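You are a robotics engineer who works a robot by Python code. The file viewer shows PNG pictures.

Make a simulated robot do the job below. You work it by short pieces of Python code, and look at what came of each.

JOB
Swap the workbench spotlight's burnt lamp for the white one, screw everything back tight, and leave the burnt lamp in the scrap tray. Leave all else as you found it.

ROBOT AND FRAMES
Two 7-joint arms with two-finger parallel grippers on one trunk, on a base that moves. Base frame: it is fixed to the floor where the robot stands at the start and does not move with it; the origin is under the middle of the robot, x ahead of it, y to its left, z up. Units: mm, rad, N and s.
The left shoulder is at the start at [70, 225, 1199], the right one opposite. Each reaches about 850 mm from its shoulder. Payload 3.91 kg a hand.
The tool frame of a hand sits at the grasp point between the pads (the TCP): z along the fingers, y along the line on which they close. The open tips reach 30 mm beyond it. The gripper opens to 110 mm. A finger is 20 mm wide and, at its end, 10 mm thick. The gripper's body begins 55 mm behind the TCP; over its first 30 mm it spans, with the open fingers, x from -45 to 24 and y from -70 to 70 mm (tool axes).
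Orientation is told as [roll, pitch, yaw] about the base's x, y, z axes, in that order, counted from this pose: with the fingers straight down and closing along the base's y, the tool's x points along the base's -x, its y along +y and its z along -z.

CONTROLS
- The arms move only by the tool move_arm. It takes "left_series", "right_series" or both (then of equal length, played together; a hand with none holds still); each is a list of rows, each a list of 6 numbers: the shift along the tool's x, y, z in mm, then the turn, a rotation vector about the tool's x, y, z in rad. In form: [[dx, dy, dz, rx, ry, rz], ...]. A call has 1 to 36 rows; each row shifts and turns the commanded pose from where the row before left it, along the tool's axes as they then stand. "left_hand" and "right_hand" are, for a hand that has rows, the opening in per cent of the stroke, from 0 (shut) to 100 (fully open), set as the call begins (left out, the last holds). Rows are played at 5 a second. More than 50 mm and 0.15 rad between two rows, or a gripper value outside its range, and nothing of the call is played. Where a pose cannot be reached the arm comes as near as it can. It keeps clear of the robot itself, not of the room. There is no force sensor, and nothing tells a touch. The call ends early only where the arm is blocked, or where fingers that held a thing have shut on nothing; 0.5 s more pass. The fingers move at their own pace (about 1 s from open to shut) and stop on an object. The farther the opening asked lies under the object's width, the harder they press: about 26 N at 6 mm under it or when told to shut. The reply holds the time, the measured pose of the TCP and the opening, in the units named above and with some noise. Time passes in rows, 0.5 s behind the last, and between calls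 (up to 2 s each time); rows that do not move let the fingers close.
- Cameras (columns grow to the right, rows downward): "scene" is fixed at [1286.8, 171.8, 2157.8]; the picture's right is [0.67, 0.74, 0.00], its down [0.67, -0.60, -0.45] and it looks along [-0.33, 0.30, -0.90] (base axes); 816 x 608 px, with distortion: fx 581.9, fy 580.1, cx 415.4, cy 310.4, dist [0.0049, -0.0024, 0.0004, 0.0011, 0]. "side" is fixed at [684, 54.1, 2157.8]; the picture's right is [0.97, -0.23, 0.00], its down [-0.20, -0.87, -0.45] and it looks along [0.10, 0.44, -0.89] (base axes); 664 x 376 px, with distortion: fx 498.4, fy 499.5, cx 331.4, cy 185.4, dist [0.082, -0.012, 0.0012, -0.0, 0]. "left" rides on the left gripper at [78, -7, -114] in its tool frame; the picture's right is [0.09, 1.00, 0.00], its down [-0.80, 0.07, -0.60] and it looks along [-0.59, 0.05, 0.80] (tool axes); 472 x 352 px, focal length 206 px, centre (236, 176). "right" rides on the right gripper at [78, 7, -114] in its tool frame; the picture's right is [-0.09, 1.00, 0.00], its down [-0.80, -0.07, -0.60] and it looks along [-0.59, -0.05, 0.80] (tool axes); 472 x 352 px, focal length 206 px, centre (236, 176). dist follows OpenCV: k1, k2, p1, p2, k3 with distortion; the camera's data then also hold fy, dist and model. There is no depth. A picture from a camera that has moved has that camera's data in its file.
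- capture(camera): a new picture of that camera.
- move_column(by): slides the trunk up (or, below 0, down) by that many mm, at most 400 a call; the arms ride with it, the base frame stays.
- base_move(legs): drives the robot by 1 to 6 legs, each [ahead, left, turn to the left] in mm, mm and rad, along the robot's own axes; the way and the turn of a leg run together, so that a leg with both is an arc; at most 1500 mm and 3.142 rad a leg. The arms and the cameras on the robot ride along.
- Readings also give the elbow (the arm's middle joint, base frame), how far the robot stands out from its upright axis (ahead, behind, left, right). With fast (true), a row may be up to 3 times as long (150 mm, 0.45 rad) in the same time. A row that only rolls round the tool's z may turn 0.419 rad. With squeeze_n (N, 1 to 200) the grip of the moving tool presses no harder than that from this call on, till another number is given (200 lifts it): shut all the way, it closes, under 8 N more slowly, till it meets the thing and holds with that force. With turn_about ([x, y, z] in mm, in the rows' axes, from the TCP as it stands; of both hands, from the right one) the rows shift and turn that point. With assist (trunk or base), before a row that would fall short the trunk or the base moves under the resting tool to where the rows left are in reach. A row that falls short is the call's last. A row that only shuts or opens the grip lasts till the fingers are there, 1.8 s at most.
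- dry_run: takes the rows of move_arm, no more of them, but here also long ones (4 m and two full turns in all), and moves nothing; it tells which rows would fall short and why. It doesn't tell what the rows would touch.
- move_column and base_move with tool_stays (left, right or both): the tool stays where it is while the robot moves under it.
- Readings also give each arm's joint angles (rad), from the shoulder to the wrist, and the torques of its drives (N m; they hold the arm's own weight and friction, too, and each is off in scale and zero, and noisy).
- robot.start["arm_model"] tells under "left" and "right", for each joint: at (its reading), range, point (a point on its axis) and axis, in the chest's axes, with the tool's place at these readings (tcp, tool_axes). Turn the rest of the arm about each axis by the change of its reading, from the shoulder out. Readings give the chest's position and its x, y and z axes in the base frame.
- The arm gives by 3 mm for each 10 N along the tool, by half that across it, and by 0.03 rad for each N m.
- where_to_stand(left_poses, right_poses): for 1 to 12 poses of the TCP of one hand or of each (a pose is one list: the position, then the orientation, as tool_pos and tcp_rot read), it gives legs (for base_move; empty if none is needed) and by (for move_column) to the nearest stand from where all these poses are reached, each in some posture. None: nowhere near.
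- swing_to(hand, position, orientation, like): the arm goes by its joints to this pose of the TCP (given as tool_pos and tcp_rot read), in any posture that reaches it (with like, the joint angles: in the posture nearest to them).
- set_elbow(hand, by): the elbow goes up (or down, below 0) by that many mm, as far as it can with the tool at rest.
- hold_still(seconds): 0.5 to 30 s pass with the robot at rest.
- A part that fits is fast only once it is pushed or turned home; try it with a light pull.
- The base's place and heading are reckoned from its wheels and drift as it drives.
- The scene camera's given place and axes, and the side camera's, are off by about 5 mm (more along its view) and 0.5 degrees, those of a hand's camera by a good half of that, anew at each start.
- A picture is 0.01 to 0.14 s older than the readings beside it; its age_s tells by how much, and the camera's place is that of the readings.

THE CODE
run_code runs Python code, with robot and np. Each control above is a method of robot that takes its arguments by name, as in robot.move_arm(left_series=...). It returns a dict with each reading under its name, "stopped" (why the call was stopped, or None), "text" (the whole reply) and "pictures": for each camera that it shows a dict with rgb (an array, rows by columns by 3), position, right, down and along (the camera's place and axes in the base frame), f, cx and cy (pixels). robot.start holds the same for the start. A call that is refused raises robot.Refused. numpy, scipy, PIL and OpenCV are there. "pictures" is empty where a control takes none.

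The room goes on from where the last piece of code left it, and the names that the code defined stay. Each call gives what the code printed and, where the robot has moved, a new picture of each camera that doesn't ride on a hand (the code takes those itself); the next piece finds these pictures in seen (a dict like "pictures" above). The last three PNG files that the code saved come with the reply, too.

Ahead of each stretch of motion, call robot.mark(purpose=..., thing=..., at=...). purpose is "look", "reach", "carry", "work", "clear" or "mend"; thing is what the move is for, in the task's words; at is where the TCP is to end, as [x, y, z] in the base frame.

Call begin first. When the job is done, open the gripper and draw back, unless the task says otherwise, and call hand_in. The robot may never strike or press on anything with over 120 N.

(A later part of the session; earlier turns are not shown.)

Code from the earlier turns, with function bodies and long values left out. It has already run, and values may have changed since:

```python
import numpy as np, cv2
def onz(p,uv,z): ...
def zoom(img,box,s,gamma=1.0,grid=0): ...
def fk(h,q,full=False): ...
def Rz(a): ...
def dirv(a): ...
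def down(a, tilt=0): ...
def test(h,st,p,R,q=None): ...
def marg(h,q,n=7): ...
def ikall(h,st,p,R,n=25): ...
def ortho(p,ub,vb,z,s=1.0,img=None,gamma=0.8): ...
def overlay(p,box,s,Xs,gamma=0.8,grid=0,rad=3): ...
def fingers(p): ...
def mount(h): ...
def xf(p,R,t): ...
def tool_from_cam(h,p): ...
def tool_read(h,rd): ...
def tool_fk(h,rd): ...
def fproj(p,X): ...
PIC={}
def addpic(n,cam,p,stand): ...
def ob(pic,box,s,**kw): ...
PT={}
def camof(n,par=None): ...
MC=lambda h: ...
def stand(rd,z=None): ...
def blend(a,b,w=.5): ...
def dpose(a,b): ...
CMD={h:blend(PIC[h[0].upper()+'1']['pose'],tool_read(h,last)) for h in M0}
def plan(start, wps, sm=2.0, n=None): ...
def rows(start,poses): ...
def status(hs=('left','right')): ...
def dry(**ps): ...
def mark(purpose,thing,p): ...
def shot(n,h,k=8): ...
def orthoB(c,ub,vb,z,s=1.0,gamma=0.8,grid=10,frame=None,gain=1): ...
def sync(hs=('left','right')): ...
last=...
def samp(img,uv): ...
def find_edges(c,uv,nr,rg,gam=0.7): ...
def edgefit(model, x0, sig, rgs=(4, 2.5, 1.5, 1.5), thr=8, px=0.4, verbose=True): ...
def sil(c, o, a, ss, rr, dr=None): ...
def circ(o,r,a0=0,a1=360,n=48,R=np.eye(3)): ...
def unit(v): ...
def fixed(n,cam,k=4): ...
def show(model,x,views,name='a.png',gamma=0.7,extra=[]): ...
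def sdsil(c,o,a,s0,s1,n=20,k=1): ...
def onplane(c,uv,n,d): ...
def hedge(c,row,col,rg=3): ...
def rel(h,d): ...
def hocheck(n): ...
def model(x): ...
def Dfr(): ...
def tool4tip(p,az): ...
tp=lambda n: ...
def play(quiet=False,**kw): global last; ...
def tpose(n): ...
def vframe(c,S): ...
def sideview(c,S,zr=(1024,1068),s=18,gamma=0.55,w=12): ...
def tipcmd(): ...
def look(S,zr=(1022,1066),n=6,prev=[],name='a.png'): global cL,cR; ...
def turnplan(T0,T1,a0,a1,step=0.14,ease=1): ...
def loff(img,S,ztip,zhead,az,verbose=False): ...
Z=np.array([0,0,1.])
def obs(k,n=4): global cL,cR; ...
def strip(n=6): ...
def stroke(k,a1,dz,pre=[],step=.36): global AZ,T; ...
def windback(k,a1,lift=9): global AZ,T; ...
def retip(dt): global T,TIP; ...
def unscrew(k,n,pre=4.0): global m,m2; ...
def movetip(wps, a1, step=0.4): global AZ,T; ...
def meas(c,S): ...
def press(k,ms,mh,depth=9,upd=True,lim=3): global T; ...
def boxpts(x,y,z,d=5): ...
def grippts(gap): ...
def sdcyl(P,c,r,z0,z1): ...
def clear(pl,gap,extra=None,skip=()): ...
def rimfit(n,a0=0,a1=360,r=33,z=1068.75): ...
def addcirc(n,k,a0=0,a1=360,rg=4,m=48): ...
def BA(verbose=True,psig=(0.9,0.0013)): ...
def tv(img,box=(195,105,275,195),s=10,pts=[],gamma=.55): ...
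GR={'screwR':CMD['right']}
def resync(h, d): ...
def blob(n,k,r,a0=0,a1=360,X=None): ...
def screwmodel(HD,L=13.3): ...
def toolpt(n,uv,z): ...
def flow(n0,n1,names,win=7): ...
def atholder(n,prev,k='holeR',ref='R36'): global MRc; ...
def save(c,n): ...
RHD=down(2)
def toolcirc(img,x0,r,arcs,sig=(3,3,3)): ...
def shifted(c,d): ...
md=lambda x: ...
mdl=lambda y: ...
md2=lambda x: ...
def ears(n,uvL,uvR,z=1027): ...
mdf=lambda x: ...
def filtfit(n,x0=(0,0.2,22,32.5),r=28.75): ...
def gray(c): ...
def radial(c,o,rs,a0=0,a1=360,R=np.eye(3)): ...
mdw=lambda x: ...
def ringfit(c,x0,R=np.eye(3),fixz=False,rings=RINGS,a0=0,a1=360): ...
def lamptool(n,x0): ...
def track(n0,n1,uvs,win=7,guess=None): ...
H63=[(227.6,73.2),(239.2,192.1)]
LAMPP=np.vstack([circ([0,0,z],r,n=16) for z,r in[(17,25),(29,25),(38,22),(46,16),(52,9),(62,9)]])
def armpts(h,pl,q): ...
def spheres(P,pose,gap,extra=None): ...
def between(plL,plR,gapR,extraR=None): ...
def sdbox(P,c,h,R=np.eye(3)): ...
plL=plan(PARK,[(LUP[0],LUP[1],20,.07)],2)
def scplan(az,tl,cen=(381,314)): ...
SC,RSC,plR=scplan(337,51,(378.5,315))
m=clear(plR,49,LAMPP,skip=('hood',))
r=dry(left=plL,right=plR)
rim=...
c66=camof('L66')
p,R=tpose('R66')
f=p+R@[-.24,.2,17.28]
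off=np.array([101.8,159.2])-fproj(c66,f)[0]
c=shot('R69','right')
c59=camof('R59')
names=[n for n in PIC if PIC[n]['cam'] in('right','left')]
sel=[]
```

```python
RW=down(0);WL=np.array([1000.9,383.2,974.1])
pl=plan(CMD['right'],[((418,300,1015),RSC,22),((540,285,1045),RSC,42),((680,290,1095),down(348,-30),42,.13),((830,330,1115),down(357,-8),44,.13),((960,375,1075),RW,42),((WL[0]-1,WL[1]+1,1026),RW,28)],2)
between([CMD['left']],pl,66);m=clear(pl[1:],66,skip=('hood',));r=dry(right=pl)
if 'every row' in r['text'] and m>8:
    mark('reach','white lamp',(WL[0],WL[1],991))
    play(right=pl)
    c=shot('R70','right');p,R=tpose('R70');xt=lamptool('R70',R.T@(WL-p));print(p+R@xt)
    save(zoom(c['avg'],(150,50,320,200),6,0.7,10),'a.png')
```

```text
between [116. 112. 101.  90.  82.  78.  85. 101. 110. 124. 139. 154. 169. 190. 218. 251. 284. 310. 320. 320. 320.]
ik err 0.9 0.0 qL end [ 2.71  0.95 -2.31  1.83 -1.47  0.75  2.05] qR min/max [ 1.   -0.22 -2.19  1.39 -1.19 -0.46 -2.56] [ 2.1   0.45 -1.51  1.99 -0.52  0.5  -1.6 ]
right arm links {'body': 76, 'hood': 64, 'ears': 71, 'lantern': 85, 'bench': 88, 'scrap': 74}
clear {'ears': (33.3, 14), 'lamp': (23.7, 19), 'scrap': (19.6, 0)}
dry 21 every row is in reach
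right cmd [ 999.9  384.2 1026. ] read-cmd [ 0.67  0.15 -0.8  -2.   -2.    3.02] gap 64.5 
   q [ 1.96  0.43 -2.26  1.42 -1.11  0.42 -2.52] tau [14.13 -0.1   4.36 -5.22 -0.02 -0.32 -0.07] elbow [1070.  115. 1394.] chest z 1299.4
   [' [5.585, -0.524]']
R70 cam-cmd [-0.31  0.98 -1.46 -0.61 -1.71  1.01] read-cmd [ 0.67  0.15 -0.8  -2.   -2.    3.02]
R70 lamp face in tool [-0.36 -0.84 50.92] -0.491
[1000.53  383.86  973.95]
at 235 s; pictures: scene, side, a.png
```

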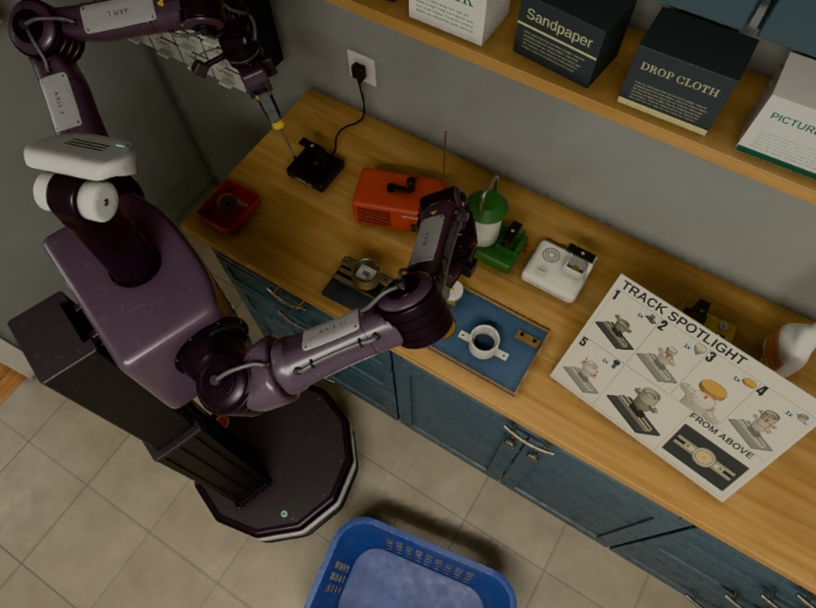

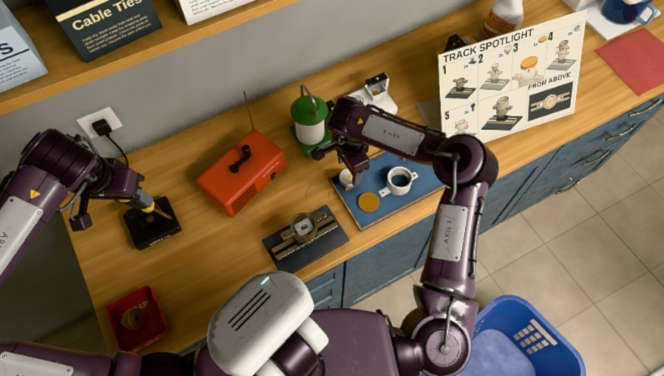

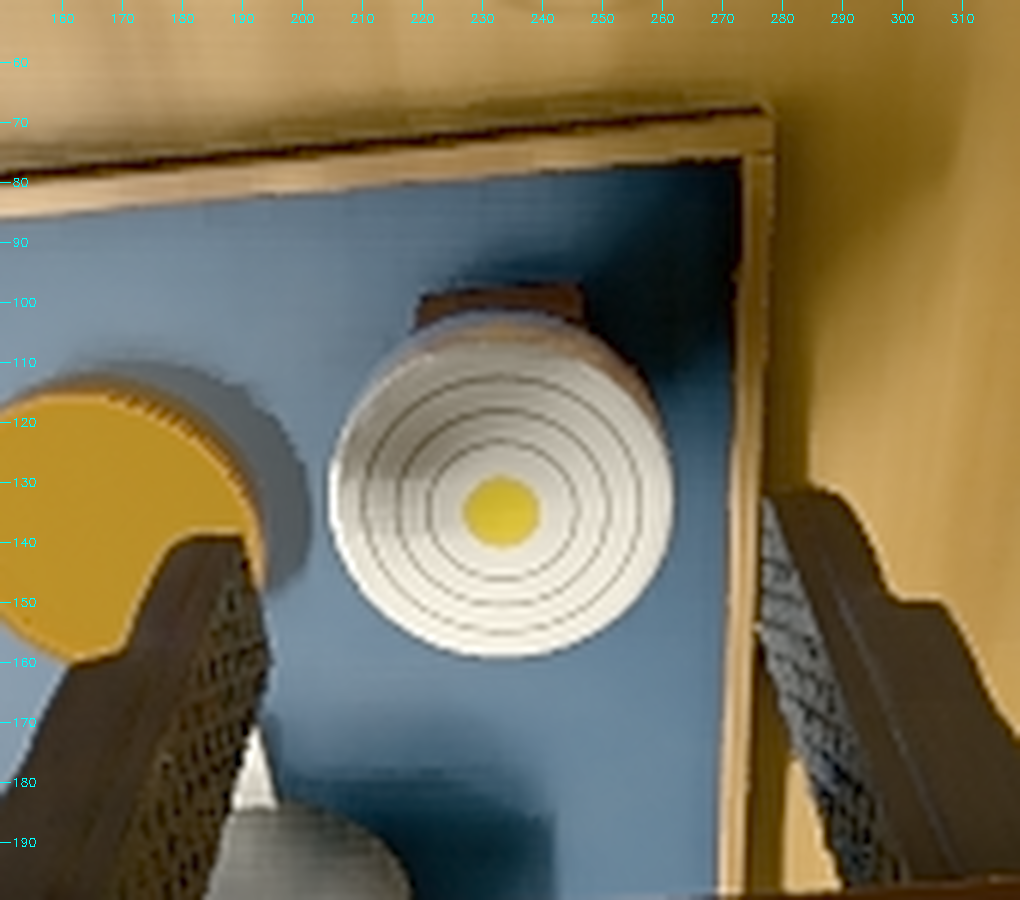

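```python
a,b=onz(c,(219.5,99),921.3),onz(c,(246.5,96.6),921.3);print('stand edge az',np.degrees(np.arctan2(*(b-a)[1::-1]))-90)
a,b=onz(c,(150,86),921.3),onz(c,(272,75.6),921.3);print('tray edge az',np.degrees(np.arctan2(*(b-a)[1::-1]))-90)
d=R@(xt-[-.25,.2,17.3]);tg=CMD['right'][0]+d*[.7,.7,1]
play(right=plan(CMD['right'],[(tg,RW,12)],1.5))
c=shot('R71','right');xt=lamptool('R71',[0,0,17])
if abs(xt[0])<2 and abs(xt[1])<1.6 and abs(xt[2]-17.3)<1.8:
    GR['white']=CMD['right']
    play(right=[CMD['right']],right_gap=0,squeeze_n=26)
    c=shot('R72','right');xt=lamptool('R72',[0,0,17])
    mark('carry','white lamp to the spotlight socket',GR['lamp'][0])
    p0=CMD['right'][0]
    play(right=plan(CMD['right'],[(p0+[0,0,14],None,4),(p0+[0,0,60],None,16)],1.5))
    c=shot('R73','right');xt=lamptool('R73',[0,0,17])
save(zoom(c['avg'],(165,50,305,200),7,0.6,10),'a.png')
```

```text
stand edge az 0.37879439200423803
tray edge az -0.0688838915865233
right cmd [1000.02  383.44  992.38] read-cmd [ 0.13  1.97 -1.28 -2.   -2.    3.02] gap 64.5 
   q [ 1.9   0.42 -2.27  1.4  -1.06  0.38 -2.51] tau [14.46  0.64  4.12 -4.4   0.02 -0.31 -0.14] elbow [1067.  119. 1378.] chest z 1299.4
   [' [5.76, -0.524]']
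R71 cam-cmd [ 0.42  0.09  0.53 -1.24 -2.51  2.38] read-cmd [ 0.13  1.97 -1.28 -2.   -2.    3.02]
R71 lamp face in tool [-1.58 -0.06 18.71] -0.58
right cmd [1000.02  383.44  992.38] read-cmd [-0.1   2.25 -1.28 -1.99 -2.01  5.02] gap 48.5 
   q [ 1.9   0.42 -2.27  1.4  -1.06  0.38 -2.51] tau [14.76  1.16  4.18 -4.12 -0.07 -0.37 -0.05] elbow [1067.  119. 1378.] chest z 1299.4
   [' [5.76, -0.524]']
R72 cam-cmd [ 0.26  0.4   0.52 -1.83 -1.14  3.18] read-cmd [-0.1   2.25 -1.28 -1.99 -2.01  5.02]
R72 lamp face in tool [-1.03  0.13 17.94] -0.623
right cmd [1000.02  383.44 1052.38] read-cmd [ 2.14 -2.17  2.82 -2.   -0.01  5.02] gap 48.5 
   q [ 2.02  0.45 -2.24  1.44 -1.16  0.45 -2.53] tau [14.65  0.86  4.16 -5.   -0.19 -0.19 -0.14] elbow [1068.  106. 1407.] chest z 1299.4
   [' [5.585, -0.524]']
R73 cam-cmd [ 1.14 -1.02  1.11 -2.76 -0.94  0.46] read-cmd [ 2.14 -2.17  2.82 -2.   -0.01  5.02]
R73 lamp face in tool [-1.03  0.13 17.94] -0.626
at 240 s; pictures: scene, side, a.png
```

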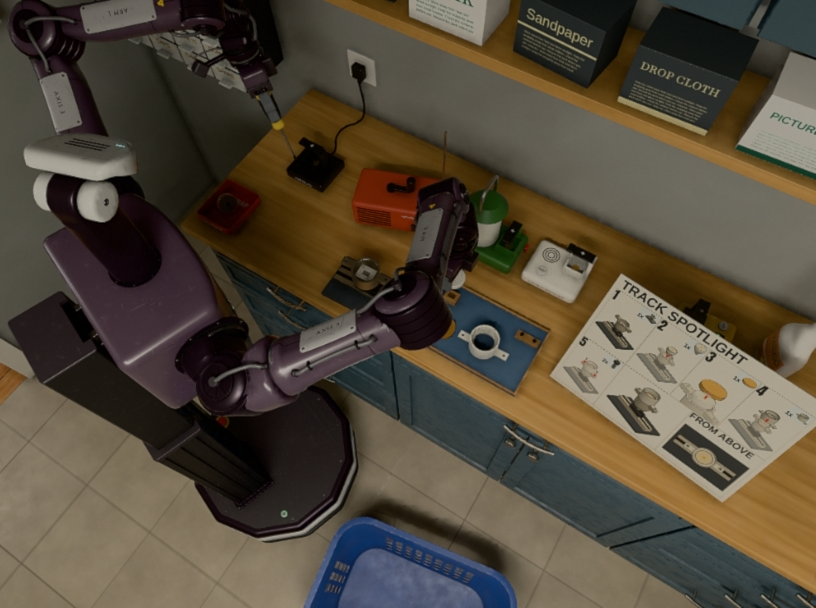

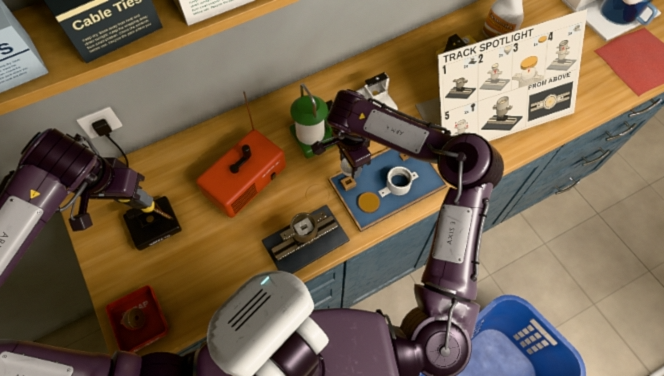

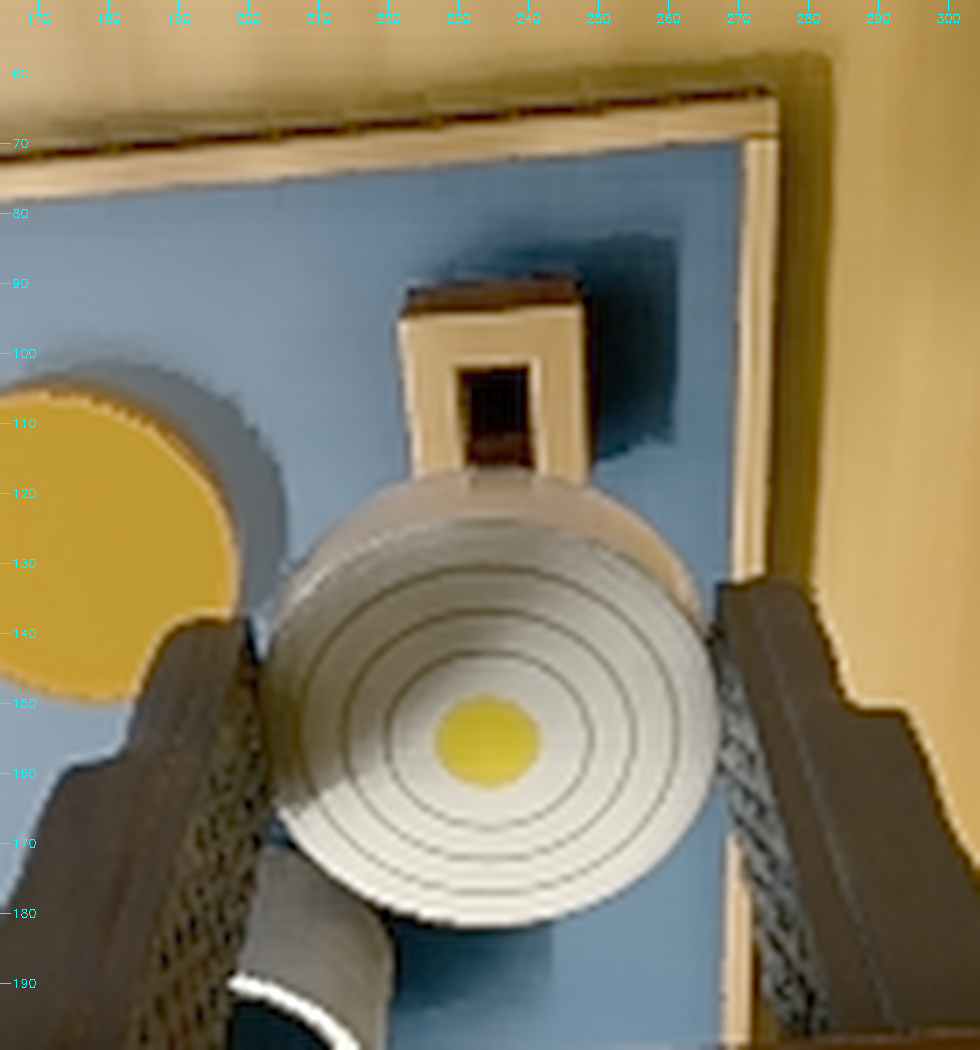

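```python
XW=xt.copy()
tg=np.array([821.0,299.9,1090.])-RHD@[-.8,0,0]
pl=plan(CMD['right'],[((975,372,1110),down(.5),35),((860,318,1130),RHD,42),((tg[0],tg[1],1122),RHD,25),(tg,RHD,12)],2)
clear(pl,49,LAMPP+[0,0,6],skip=('hood','lamp'));print([(p.round(1)) for p,R in pl[-6:]]);r=dry(right=pl)
play(right=pl)
c=shot('R74','right');cl=shot('L74','left');lamptool('R74',[0,0,17])
def line(a,b,n=14): return np.linspace(np.array(a,float),np.array(b,float),n)
def bodymodel(c,x,right=True,arc=55):
    o=np.array(x[:3]);R=Rz(x[3]);L=[circ([0,0,0],33,180-arc,162,14),circ([0,0,0],33,198,180+arc,14),circ([0,0,0],x[4],180-arc,180+arc,36),
      line((-59,9.2,0),(-34,9.2,0)),line((-59,-9.2,0),(-34,-9.2,0)),circ([-51.85,0,0],x[5],0,360,24)]
    if right: L+=[circ([51.85,0,0],x[5],0,360,24)]
    return [(c,X@R.T+o) for X in L]
def bodyfit(n,right=True,arc=55,x0=None):
    c=camof(n);print(n,end=' ')
    x=edgefit(lambda x:bodymodel(c,x,right,arc),[822.7,299,1027,2,28.3,3.3] if x0 is None else x0,[2,2,1.5,.5,.05,.05] if x0 is not None else [2,2,1.5,.5,.5,.5],rgs=(3,2,1.5,1.2),thr=4)
    p,R=tpose(n);print('   body top centre - TCP (world axes)',x[:3]-p,'az rel. tool',round(x[3]-np.degrees(np.arctan2(-R[1,0],-R[0,0])),2));return x,c
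ims=[]
for n in('R63','R64','R74'):
    x,k=bodyfit(n,n!='R74');ims.append(overlay(k,(190,45,280,200),7,[X for _,X in bodymodel(k,x)],0.6,10))
save(np.hstack(ims),'a.png')
```

```text
clear {'body': (-5.0, 11), 'ears': (-6.0, 10)}
[array([ 844.3,  310.9, 1126.4]), array([ 827.8,  303.3, 1120.8]), array([ 820.6,  300.1, 1111.9]), array([ 820.2,  299.9, 1100.8]), array([ 820.2,  299.9, 1093. ]), array([ 820.2,  299.9, 1090. ])]
dry 12 every row is in reach
right cmd [ 820.2   299.87 1090.  ] read-cmd [ 0.96 -0.78  1.8   1.15 -3.96  4.12] gap 48.5 
   q [ 2.09  0.34 -1.97  1.89 -1.22  0.39 -1.99] tau [11.42  2.57  4.64 -4.37  0.   -0.34 -0.14] elbow [1039.  116. 1435.] chest z 1298.4
   [' [5.061, -1.047]']
R74 cam-cmd [ 1.07 -0.06 -0.75  1.05 -2.03  1.67] read-cmd [ 0.96 -0.78  1.8   1.15 -3.96  4.12]
L74 cam-cmd [ 0.5  -1.65 -0.51 -5.57 -2.6   0.94] read-cmd [ 1.29 -2.85  0.99 -6.42 -0.31 -0.84]
R74 lamp face in tool [-1.    0.12 17.93] -0.61
R63 fit [ 823.39  300.43 1024.7     2.2    28.22    2.63] sd [0.11 0.06 0.26 0.08 0.08 0.06] mad px 0.19
   body top centre - TCP (world axes) [  1.76   0.02 -37.56] az rel. tool 0.13
R64 fit [ 823.69  298.03 1025.29    2.05   28.1     2.55] sd [0.1  0.06 0.25 0.08 0.07 0.06] mad px 0.12
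   body top centre - TCP (world axes) [  1.3   -0.05 -37.74] az rel. tool 0.04
R74 fit [ 824.04  298.48 1023.22    2.39   27.9     2.68] sd [0.23 0.09 1.02 0.13 0.1  0.09] mad px 0.15
   body top centre - TCP (world axes) [  2.82  -0.97 -67.31] az rel. tool 0.22
at 242 s; pictures: scene, side, a.png
```

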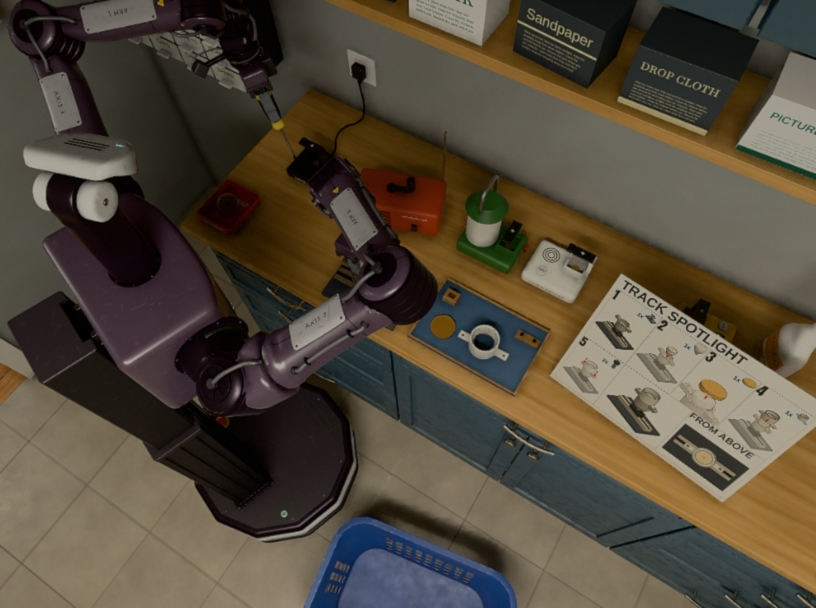

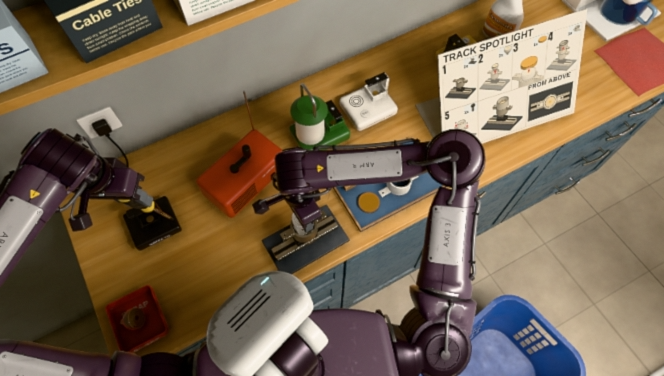

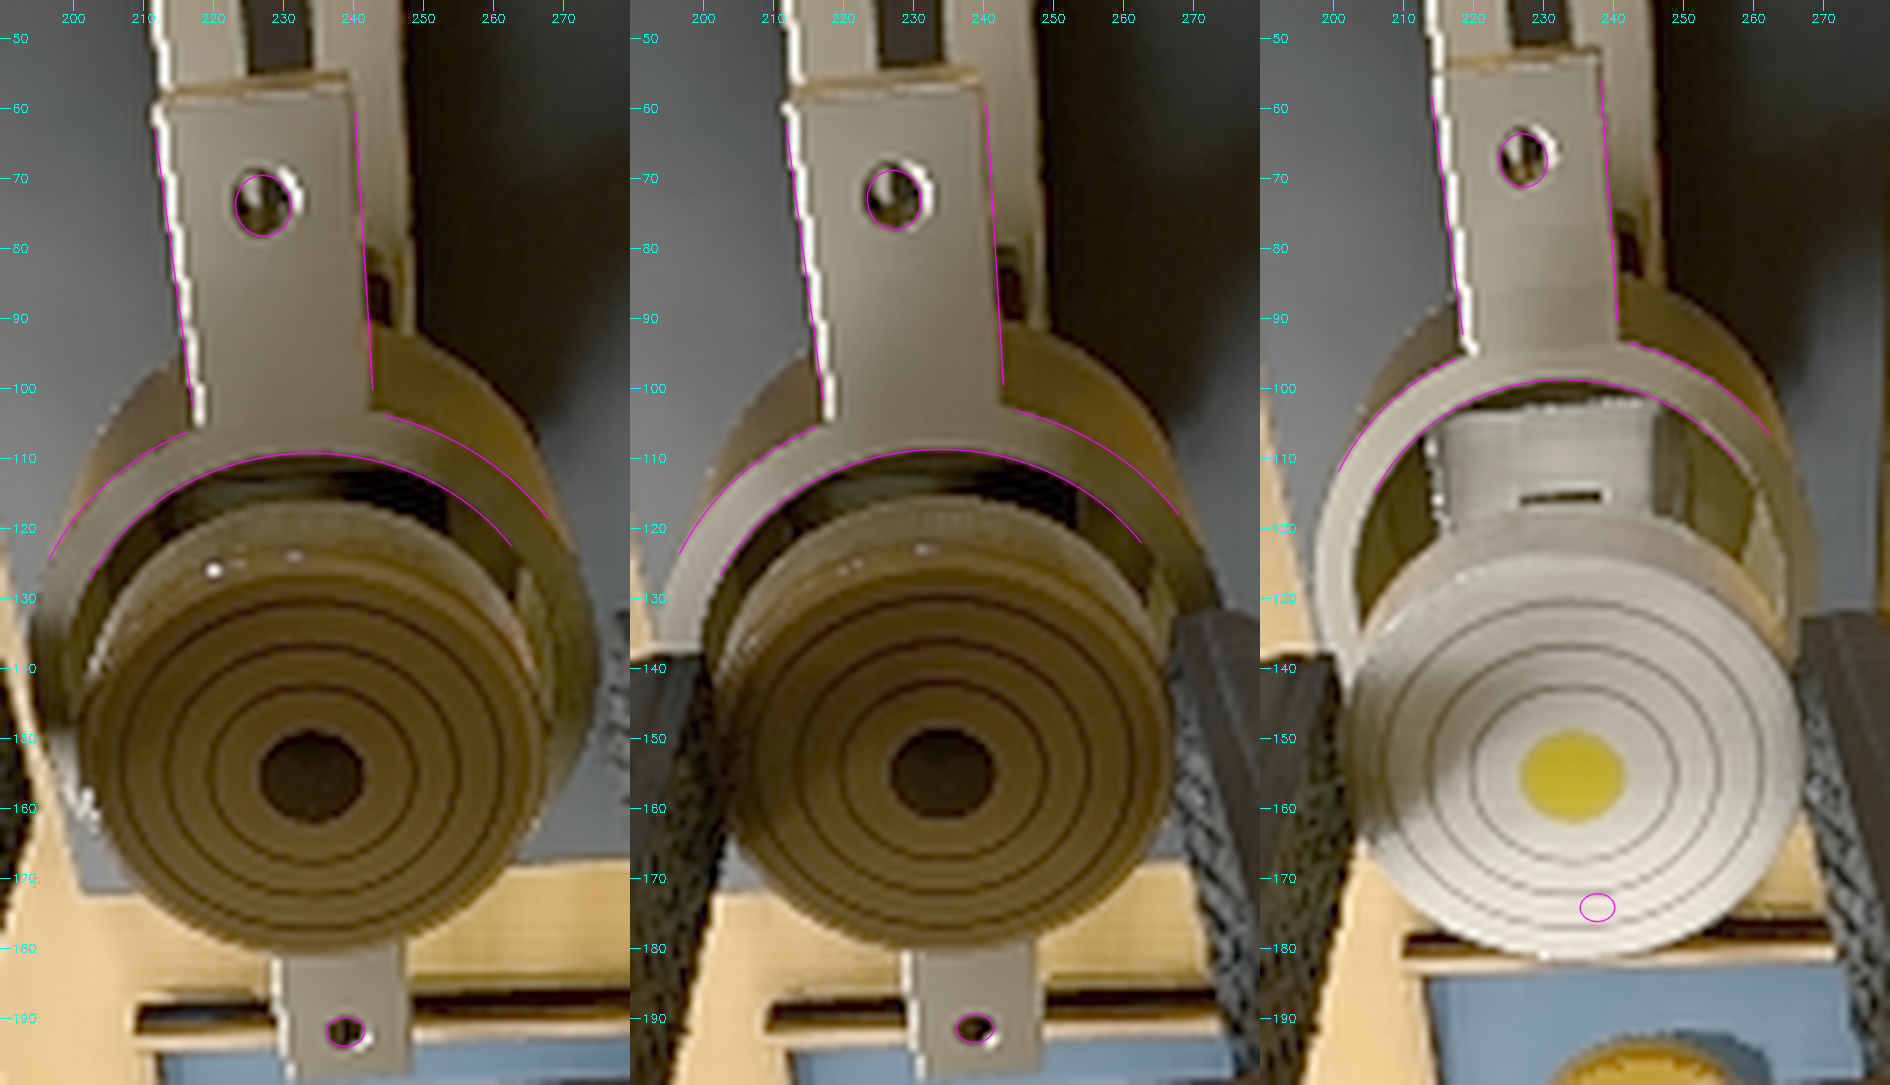

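```python
X0=[823.7,298.3,1025.2,2.1,28.1,2.6]
def lamperr(n,zfix=None):
    c=camof(n);p,R=tpose(n);right=p[2]<1076
    x=edgefit(lambda x:bodymodel(c,x,right),X0,[2,2,1.5 if right else .25,.5,.05,.05],rgs=(3,2,1.5,1.2),thr=4,verbose=False)
    xt=lamptool(n,XW);f=p+R@xt;e=x[:3]+[-1.07,.24,20.45]-f
    print('   seat - lamp face',e.round(2),' cmd z',CMD['right'][0][2].round(2));return e
e=lamperr('R74')
mark('work','white lamp: push it into the socket',GR['lamp'][0])
tg=CMD['right'][0]+[e[0]*.6,e[1]*.7,-9]
play(right=plan(CMD['right'],[(tg,RHD,4)],1.5))
c=shot('R75','right');e=lamperr('R75')
save(zoom(c['avg'],(165,50,305,200),7,0.6,10),'a.png')
```

```text
R74 lamp face in tool [-1.    0.12 17.94] -0.61
   seat - lamp face [  0.34  -0.81 -27.07]  cmd z 1090.0
right cmd [ 820.41  299.31 1081.  ] read-cmd [ 0.93 -2.45  0.    1.15 -3.96  4.12] gap 48.5 
   q [ 2.07  0.34 -1.98  1.9  -1.21  0.37 -1.98] tau [11.2   2.73  4.78 -4.19 -0.02 -0.34 -0.13] elbow [1036.  114. 1431.] chest z 1298.4
   [' [5.061, -1.222]']
R75 cam-cmd [ 0.07  0.26 -0.53  0.73 -2.16  2.61] read-cmd [ 0.93 -2.45  0.    1.15 -3.96  4.12]
R75 lamp face in tool [-1.    0.13 17.93] -0.608
   seat - lamp face [  0.39   0.37 -17.26]  cmd z 1081.0
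at 244 s; pictures: scene, side, a.png
```

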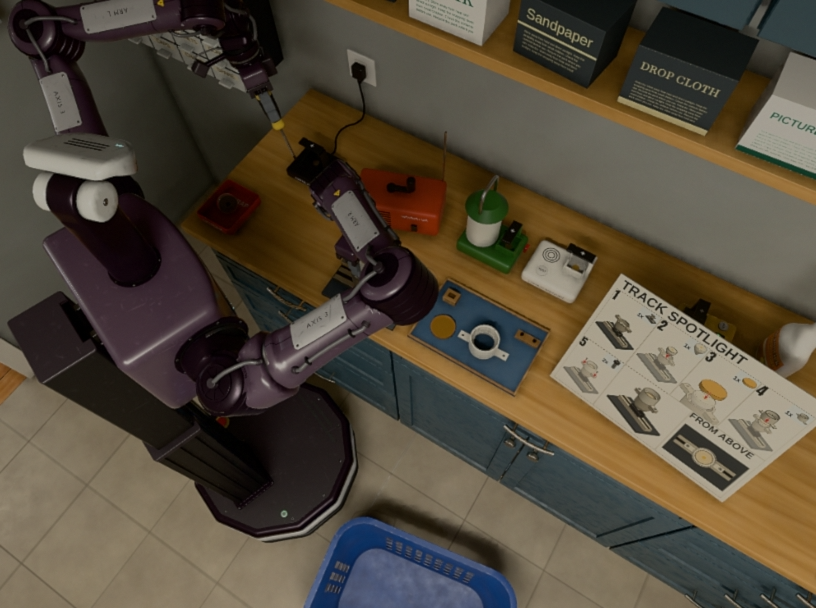

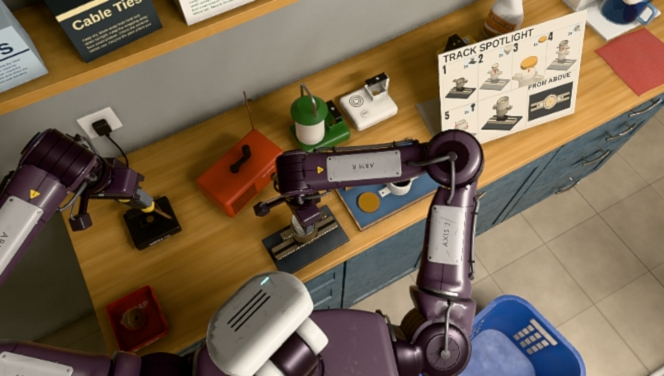

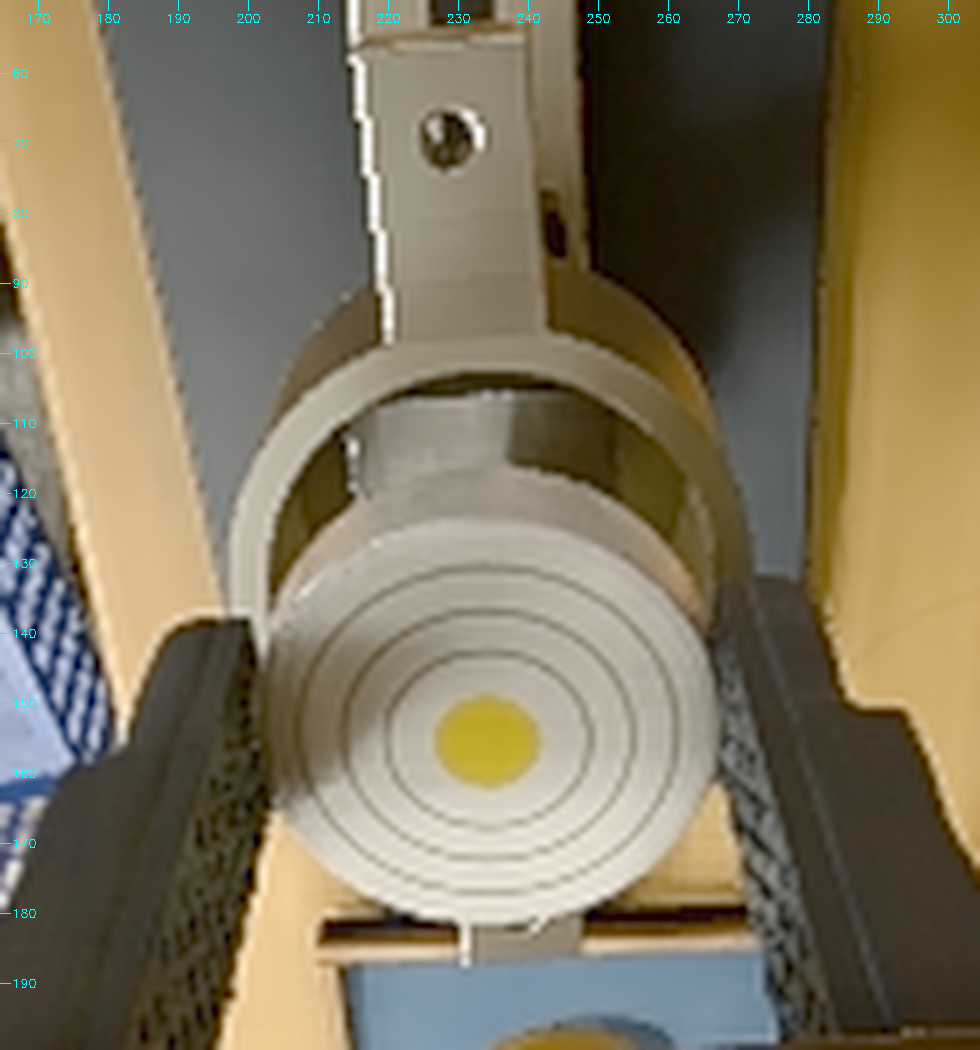

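```python
tg=CMD['right'][0]+[.2,.1,-9]
play(right=plan(CMD['right'],[(tg,RHD,2.5)],1.2))
c=shot('R76','right');e=lamperr('R76')
save(zoom(c['avg'],(165,50,305,200),7,0.6,10),'a.png')
```

```text
right cmd [ 820.61  299.41 1072.  ] read-cmd [ 0.46 -1.33  0.9   1.15 -3.96  4.12] gap 48.5 
   q [ 2.06  0.34 -1.98  1.9  -1.2   0.35 -1.98] tau [11.52  2.18  4.75 -4.16 -0.01 -0.36 -0.06] elbow [1039.  119. 1427.] chest z 1298.4
   [' [5.061, -1.222]']
R76 cam-cmd [-0.72 -1.71  1.43 -0.66 -2.92  0.82] read-cmd [ 0.46 -1.33  0.9   1.15 -3.96  4.12]
R76 lamp face in tool [-1.    0.13 17.93] -0.607
   seat - lamp face [  0.54   0.33 -10.29]  cmd z 1072.0
at 245 s; pictures: scene, side, a.png
```

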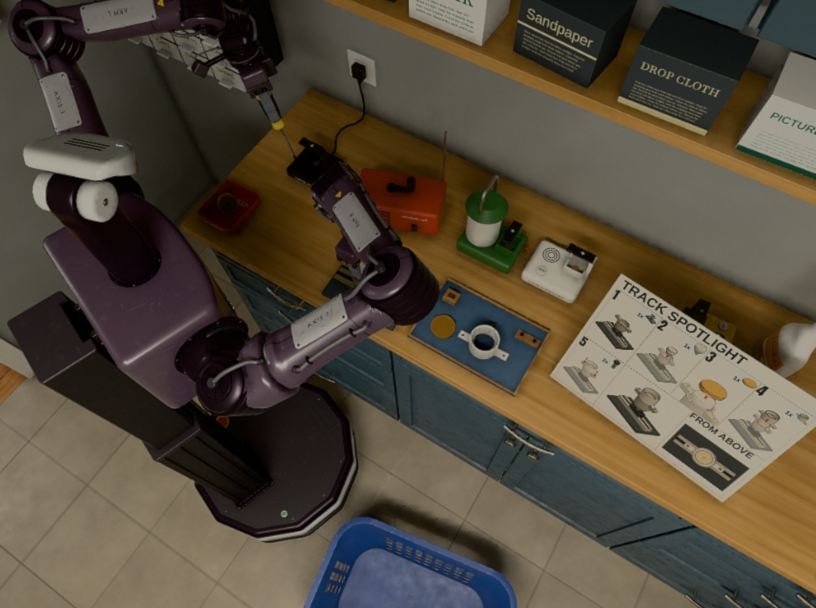

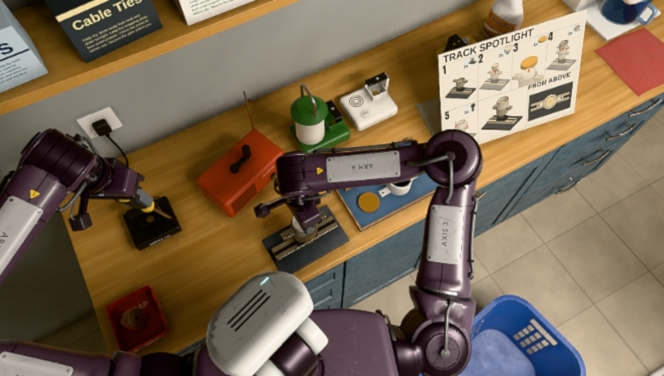

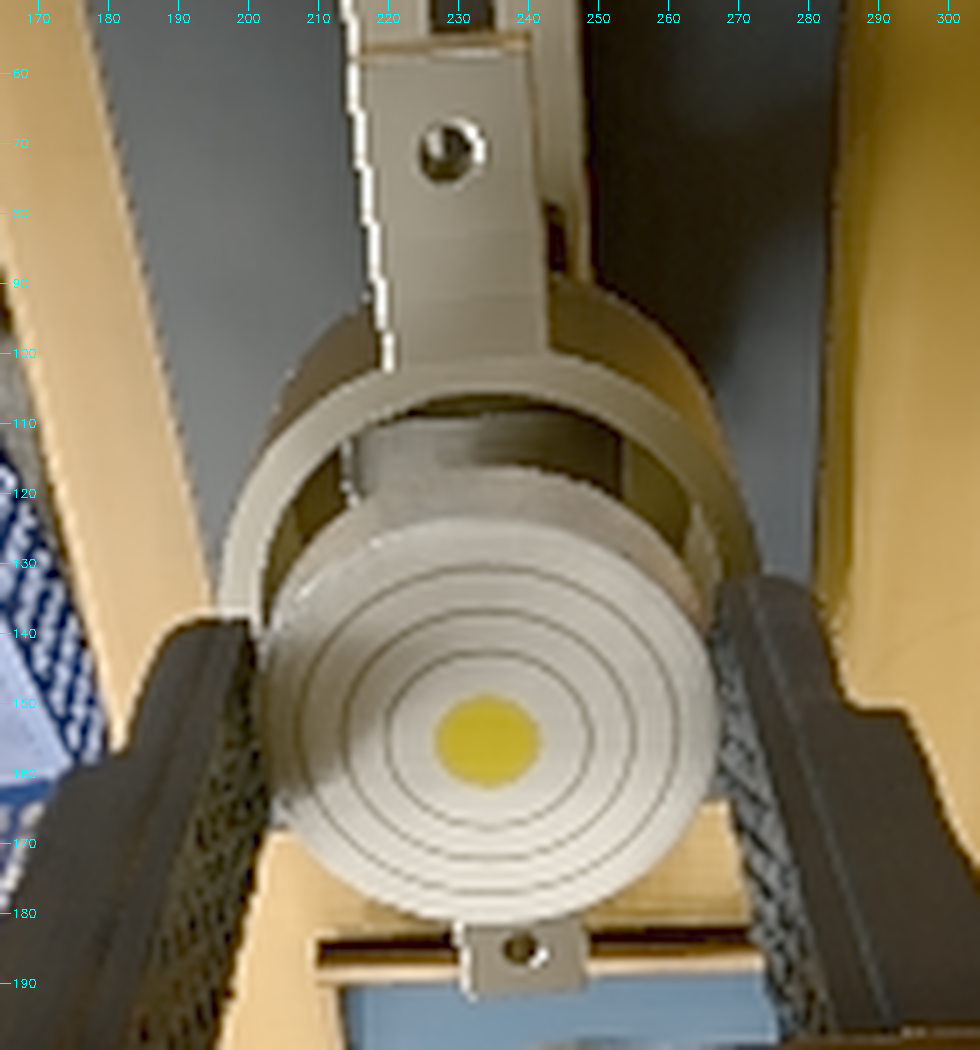

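```python
tg=CMD['right'][0]+[.3,.2,-9]
play(right=plan(CMD['right'],[(tg,RHD,2.5)],1.2))
c=shot('R77','right');e=lamperr('R77')
print(track('R64','R77',H63)-H63)
save(zoom(c['avg'],(165,50,305,200),7,0.6,10),'a.png')
```

```text
right cmd [ 820.91  299.61 1063.  ] read-cmd [ 1.34  0.32  1.7   1.15 -3.96  4.12] gap 48.5 
   q [ 2.05  0.33 -2.01  1.89 -1.17  0.34 -1.98] tau [11.46  2.29  4.45 -4.38 -0.12 -0.25 -0.14] elbow [1036.  122. 1427.] chest z 1298.9
   [' [5.061, -1.222]']
R77 cam-cmd [ 0.62 -0.06  1.05  1.32 -3.31  2.31] read-cmd [ 1.34  0.32  1.7   1.15 -3.96  4.12]
R77 lamp face in tool [-0.99  0.12 17.93] -0.608
   seat - lamp face [-0.25 -0.19 -1.62]  cmd z 1063.0
[[-0.07  0.12]
 [-0.39 -1.65]]
at 246 s; pictures: scene, side, a.png
```

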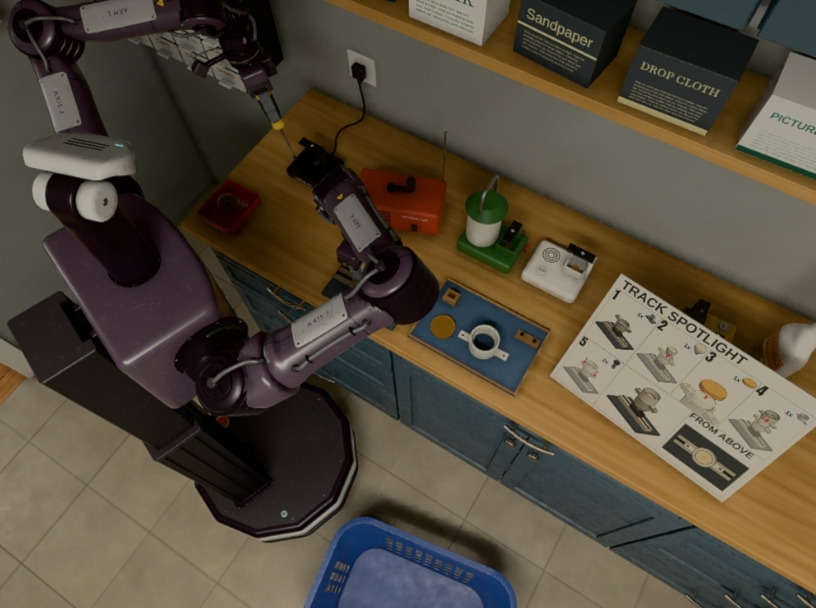

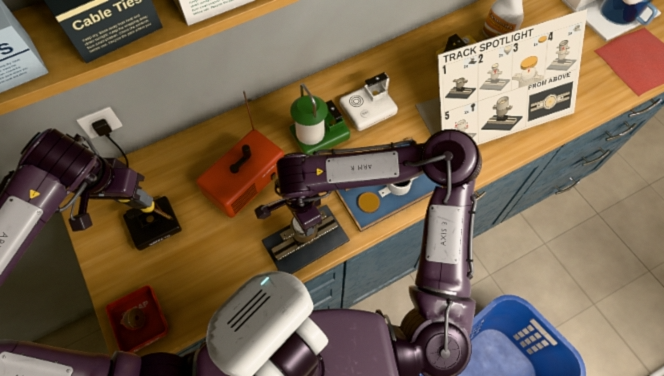

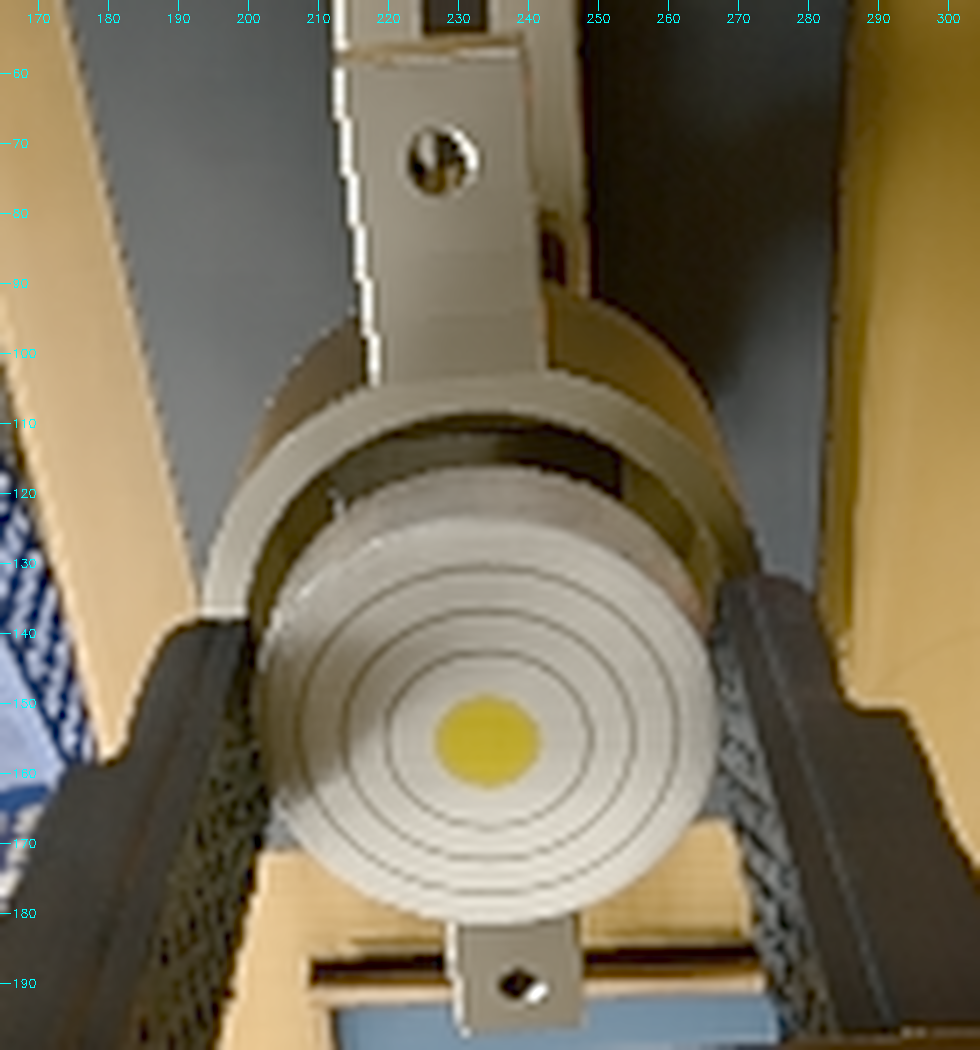

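```python
def wrench(h,rd,ref):
    st=stand(rd);J=fk(h,np.array(rd[h+'_joint angles']),True)[3].copy();J[:3]/=1000
    dt=np.array(rd[h+'_joint torques'])-np.array(ref[h+'_joint torques']);w=np.array([.4,.4,.2,.3,.05,.05,.04])
    A=np.vstack([J.T/w[:,None],np.diag([0,0,0,1/.3,1/.3,1/.3])]);F=-np.linalg.lstsq(A,np.r_[dt/w,np.zeros(6)],rcond=None)[0]
    Rb=Rz(st[2]);return np.r_[Rb@F[:3],Rb@F[3:]].round(2)
REF=last
tg=CMD['right'][0]+[-.1,-.1,-6.5]
play(right=plan(CMD['right'],[(tg,RHD,2)],1.2))
c=shot('R78','right');e=lamperr('R78');print('force on hand',wrench('right',last,REF))
print(track('R64','R78',H63)-H63)
save(zoom(c['avg'],(165,50,305,200),7,0.6,10),'a.png')
```

```text
right cmd [ 820.81  299.51 1056.5 ] read-cmd [ 0.94 -0.9   7.7  -1.89 -3.07  4.11] gap 48.5 
   q [ 2.04  0.33 -2.01  1.89 -1.17  0.34 -1.98] tau [ 6.81  0.63  1.77 -2.29  0.49 -0.74 -0.03] elbow [1035.  123. 1424.] chest z 1299.9
   [' [5.061, -1.222]']
R78 cam-cmd [ 0.54 -0.98  5.98 -1.11 -3.5   1.39] read-cmd [ 0.94 -0.9   7.7  -1.89 -3.07  4.11]
R78 lamp face in tool [-0.98  0.13 17.91] -0.607
   seat - lamp face [-0.05  0.07  0.25]  cmd z 1056.5
force on hand [ 2.87  0.15 14.42 -0.65  0.28  0.1 ]
[[ 0.3   0.73]
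 [ 5.76 -8.36]]
at 247 s; pictures: scene, side, a.png
```

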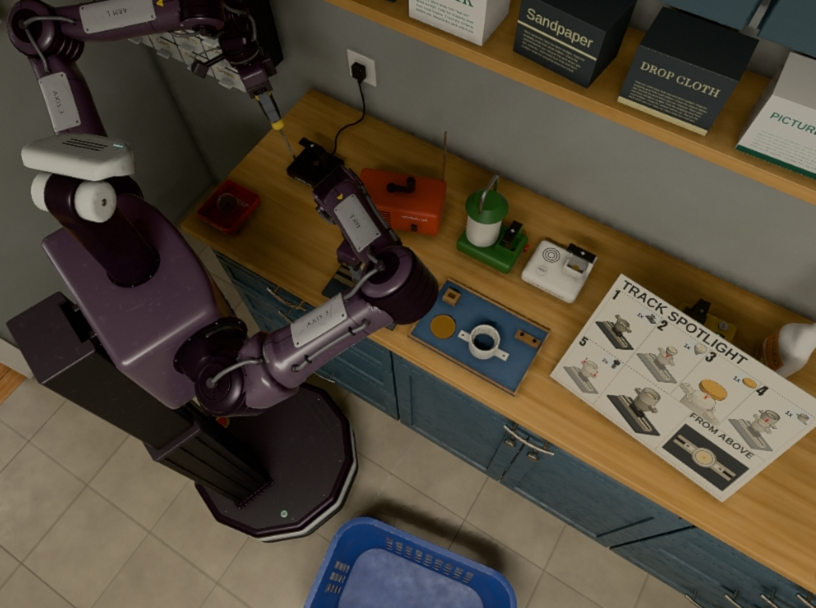

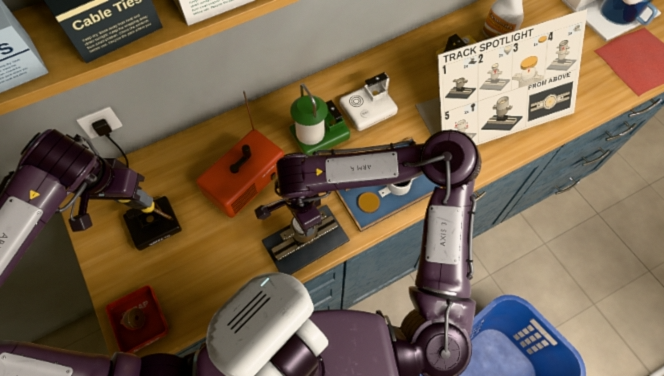

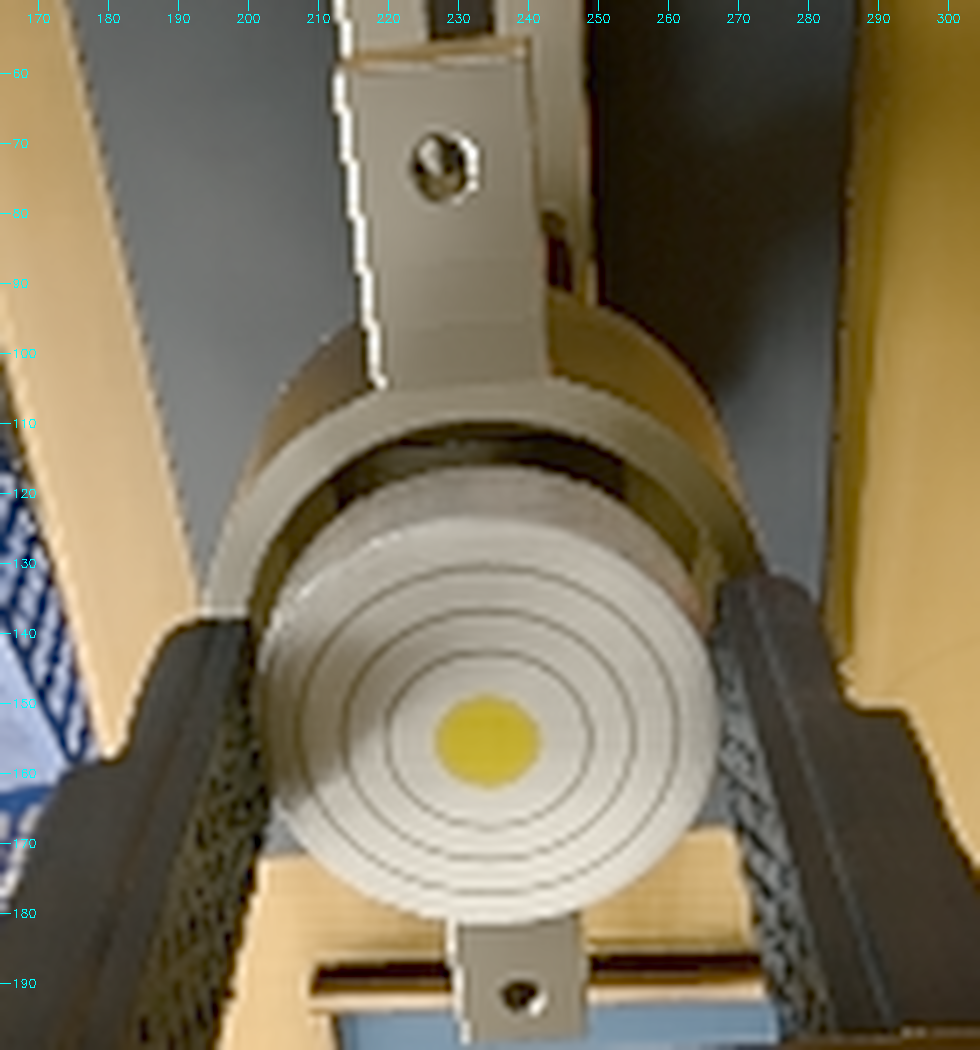

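```python
def ecc(n0,n1,mask_fn=None):
    # motion of the body-top plane relative to the tool between two right-hand pictures (photometric)
    c0=camof(n0);c1=dict(c0);c1['avg']=PIC[n1]['p']['avg']
    x=edgefit(lambda x:bodymodel(c0,x,True),X0,[2,2,1.5,.5,.05,.05],rgs=(3,2,1.5,1.2),thr=4,verbose=False);c1.pop('g',None)
    y=edgefit(lambda x:bodymodel(c1,x,True),X0,[2,2,1.5,.5,.05,.05],rgs=(3,2,1.5,1.2),thr=4,verbose=False);return (x-y)[:3]
print('burnt lamp after 4 mm pull',ecc('R64','R65'))
tg=CMD['right'][0].copy();tg[2]=1062.5
play(right=plan(CMD['right'],[(tg,RHD,2)],1.2))
c=shot('R79','right');e=lamperr('R79');print('force on hand',wrench('right',last,REF),'rise',ecc('R78','R79'))
BG=[(210,188),(281,168),(203,172),(227.6,73.2)]
print('bg shift 78->79',track('R78','R79',BG,5)-BG,'78->77',track('R78','R77',BG,5)-BG)
```

```text
burnt lamp after 4 mm pull [-0.57  0.49  3.41]
right cmd [ 820.81  299.51 1062.5 ] read-cmd [ 0.94 -0.9   1.7  -0.89 -3.03  4.11] gap 48.5 
   q [ 2.05  0.33 -2.01  1.89 -1.17  0.34 -1.98] tau [11.2   1.41  4.72 -2.88 -0.2   0.04 -0.02] elbow [1038.  123. 1424.] chest z 1299.0
   [' [5.061, -1.222]']
R79 cam-cmd [ 0.56 -0.98 -0.11 -1.06 -3.69  1.3 ] read-cmd [ 0.94 -0.9   1.7  -0.89 -3.03  4.11]
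R79 lamp face in tool [-0.98  0.13 17.9 ] -0.607
   seat - lamp face [-0.06  0.08  0.26]  cmd z 1062.5
force on hand [ 1.91  3.71 -0.29 -0.39  0.32  0.11] rise [ 0.01 -0.   -0.02]
bg shift 78->79 [[ 0.06 -0.01]
 [ 0.09  0.02]
 [-0.04 -0.04]
 [-0.   -0.01]] 78->77 [[-0.42 -0.86]
 [-0.14 -0.23]
 [ 0.05 -0.38]
 [-0.33 -0.63]]
at 248 s; pictures: scene, side
```

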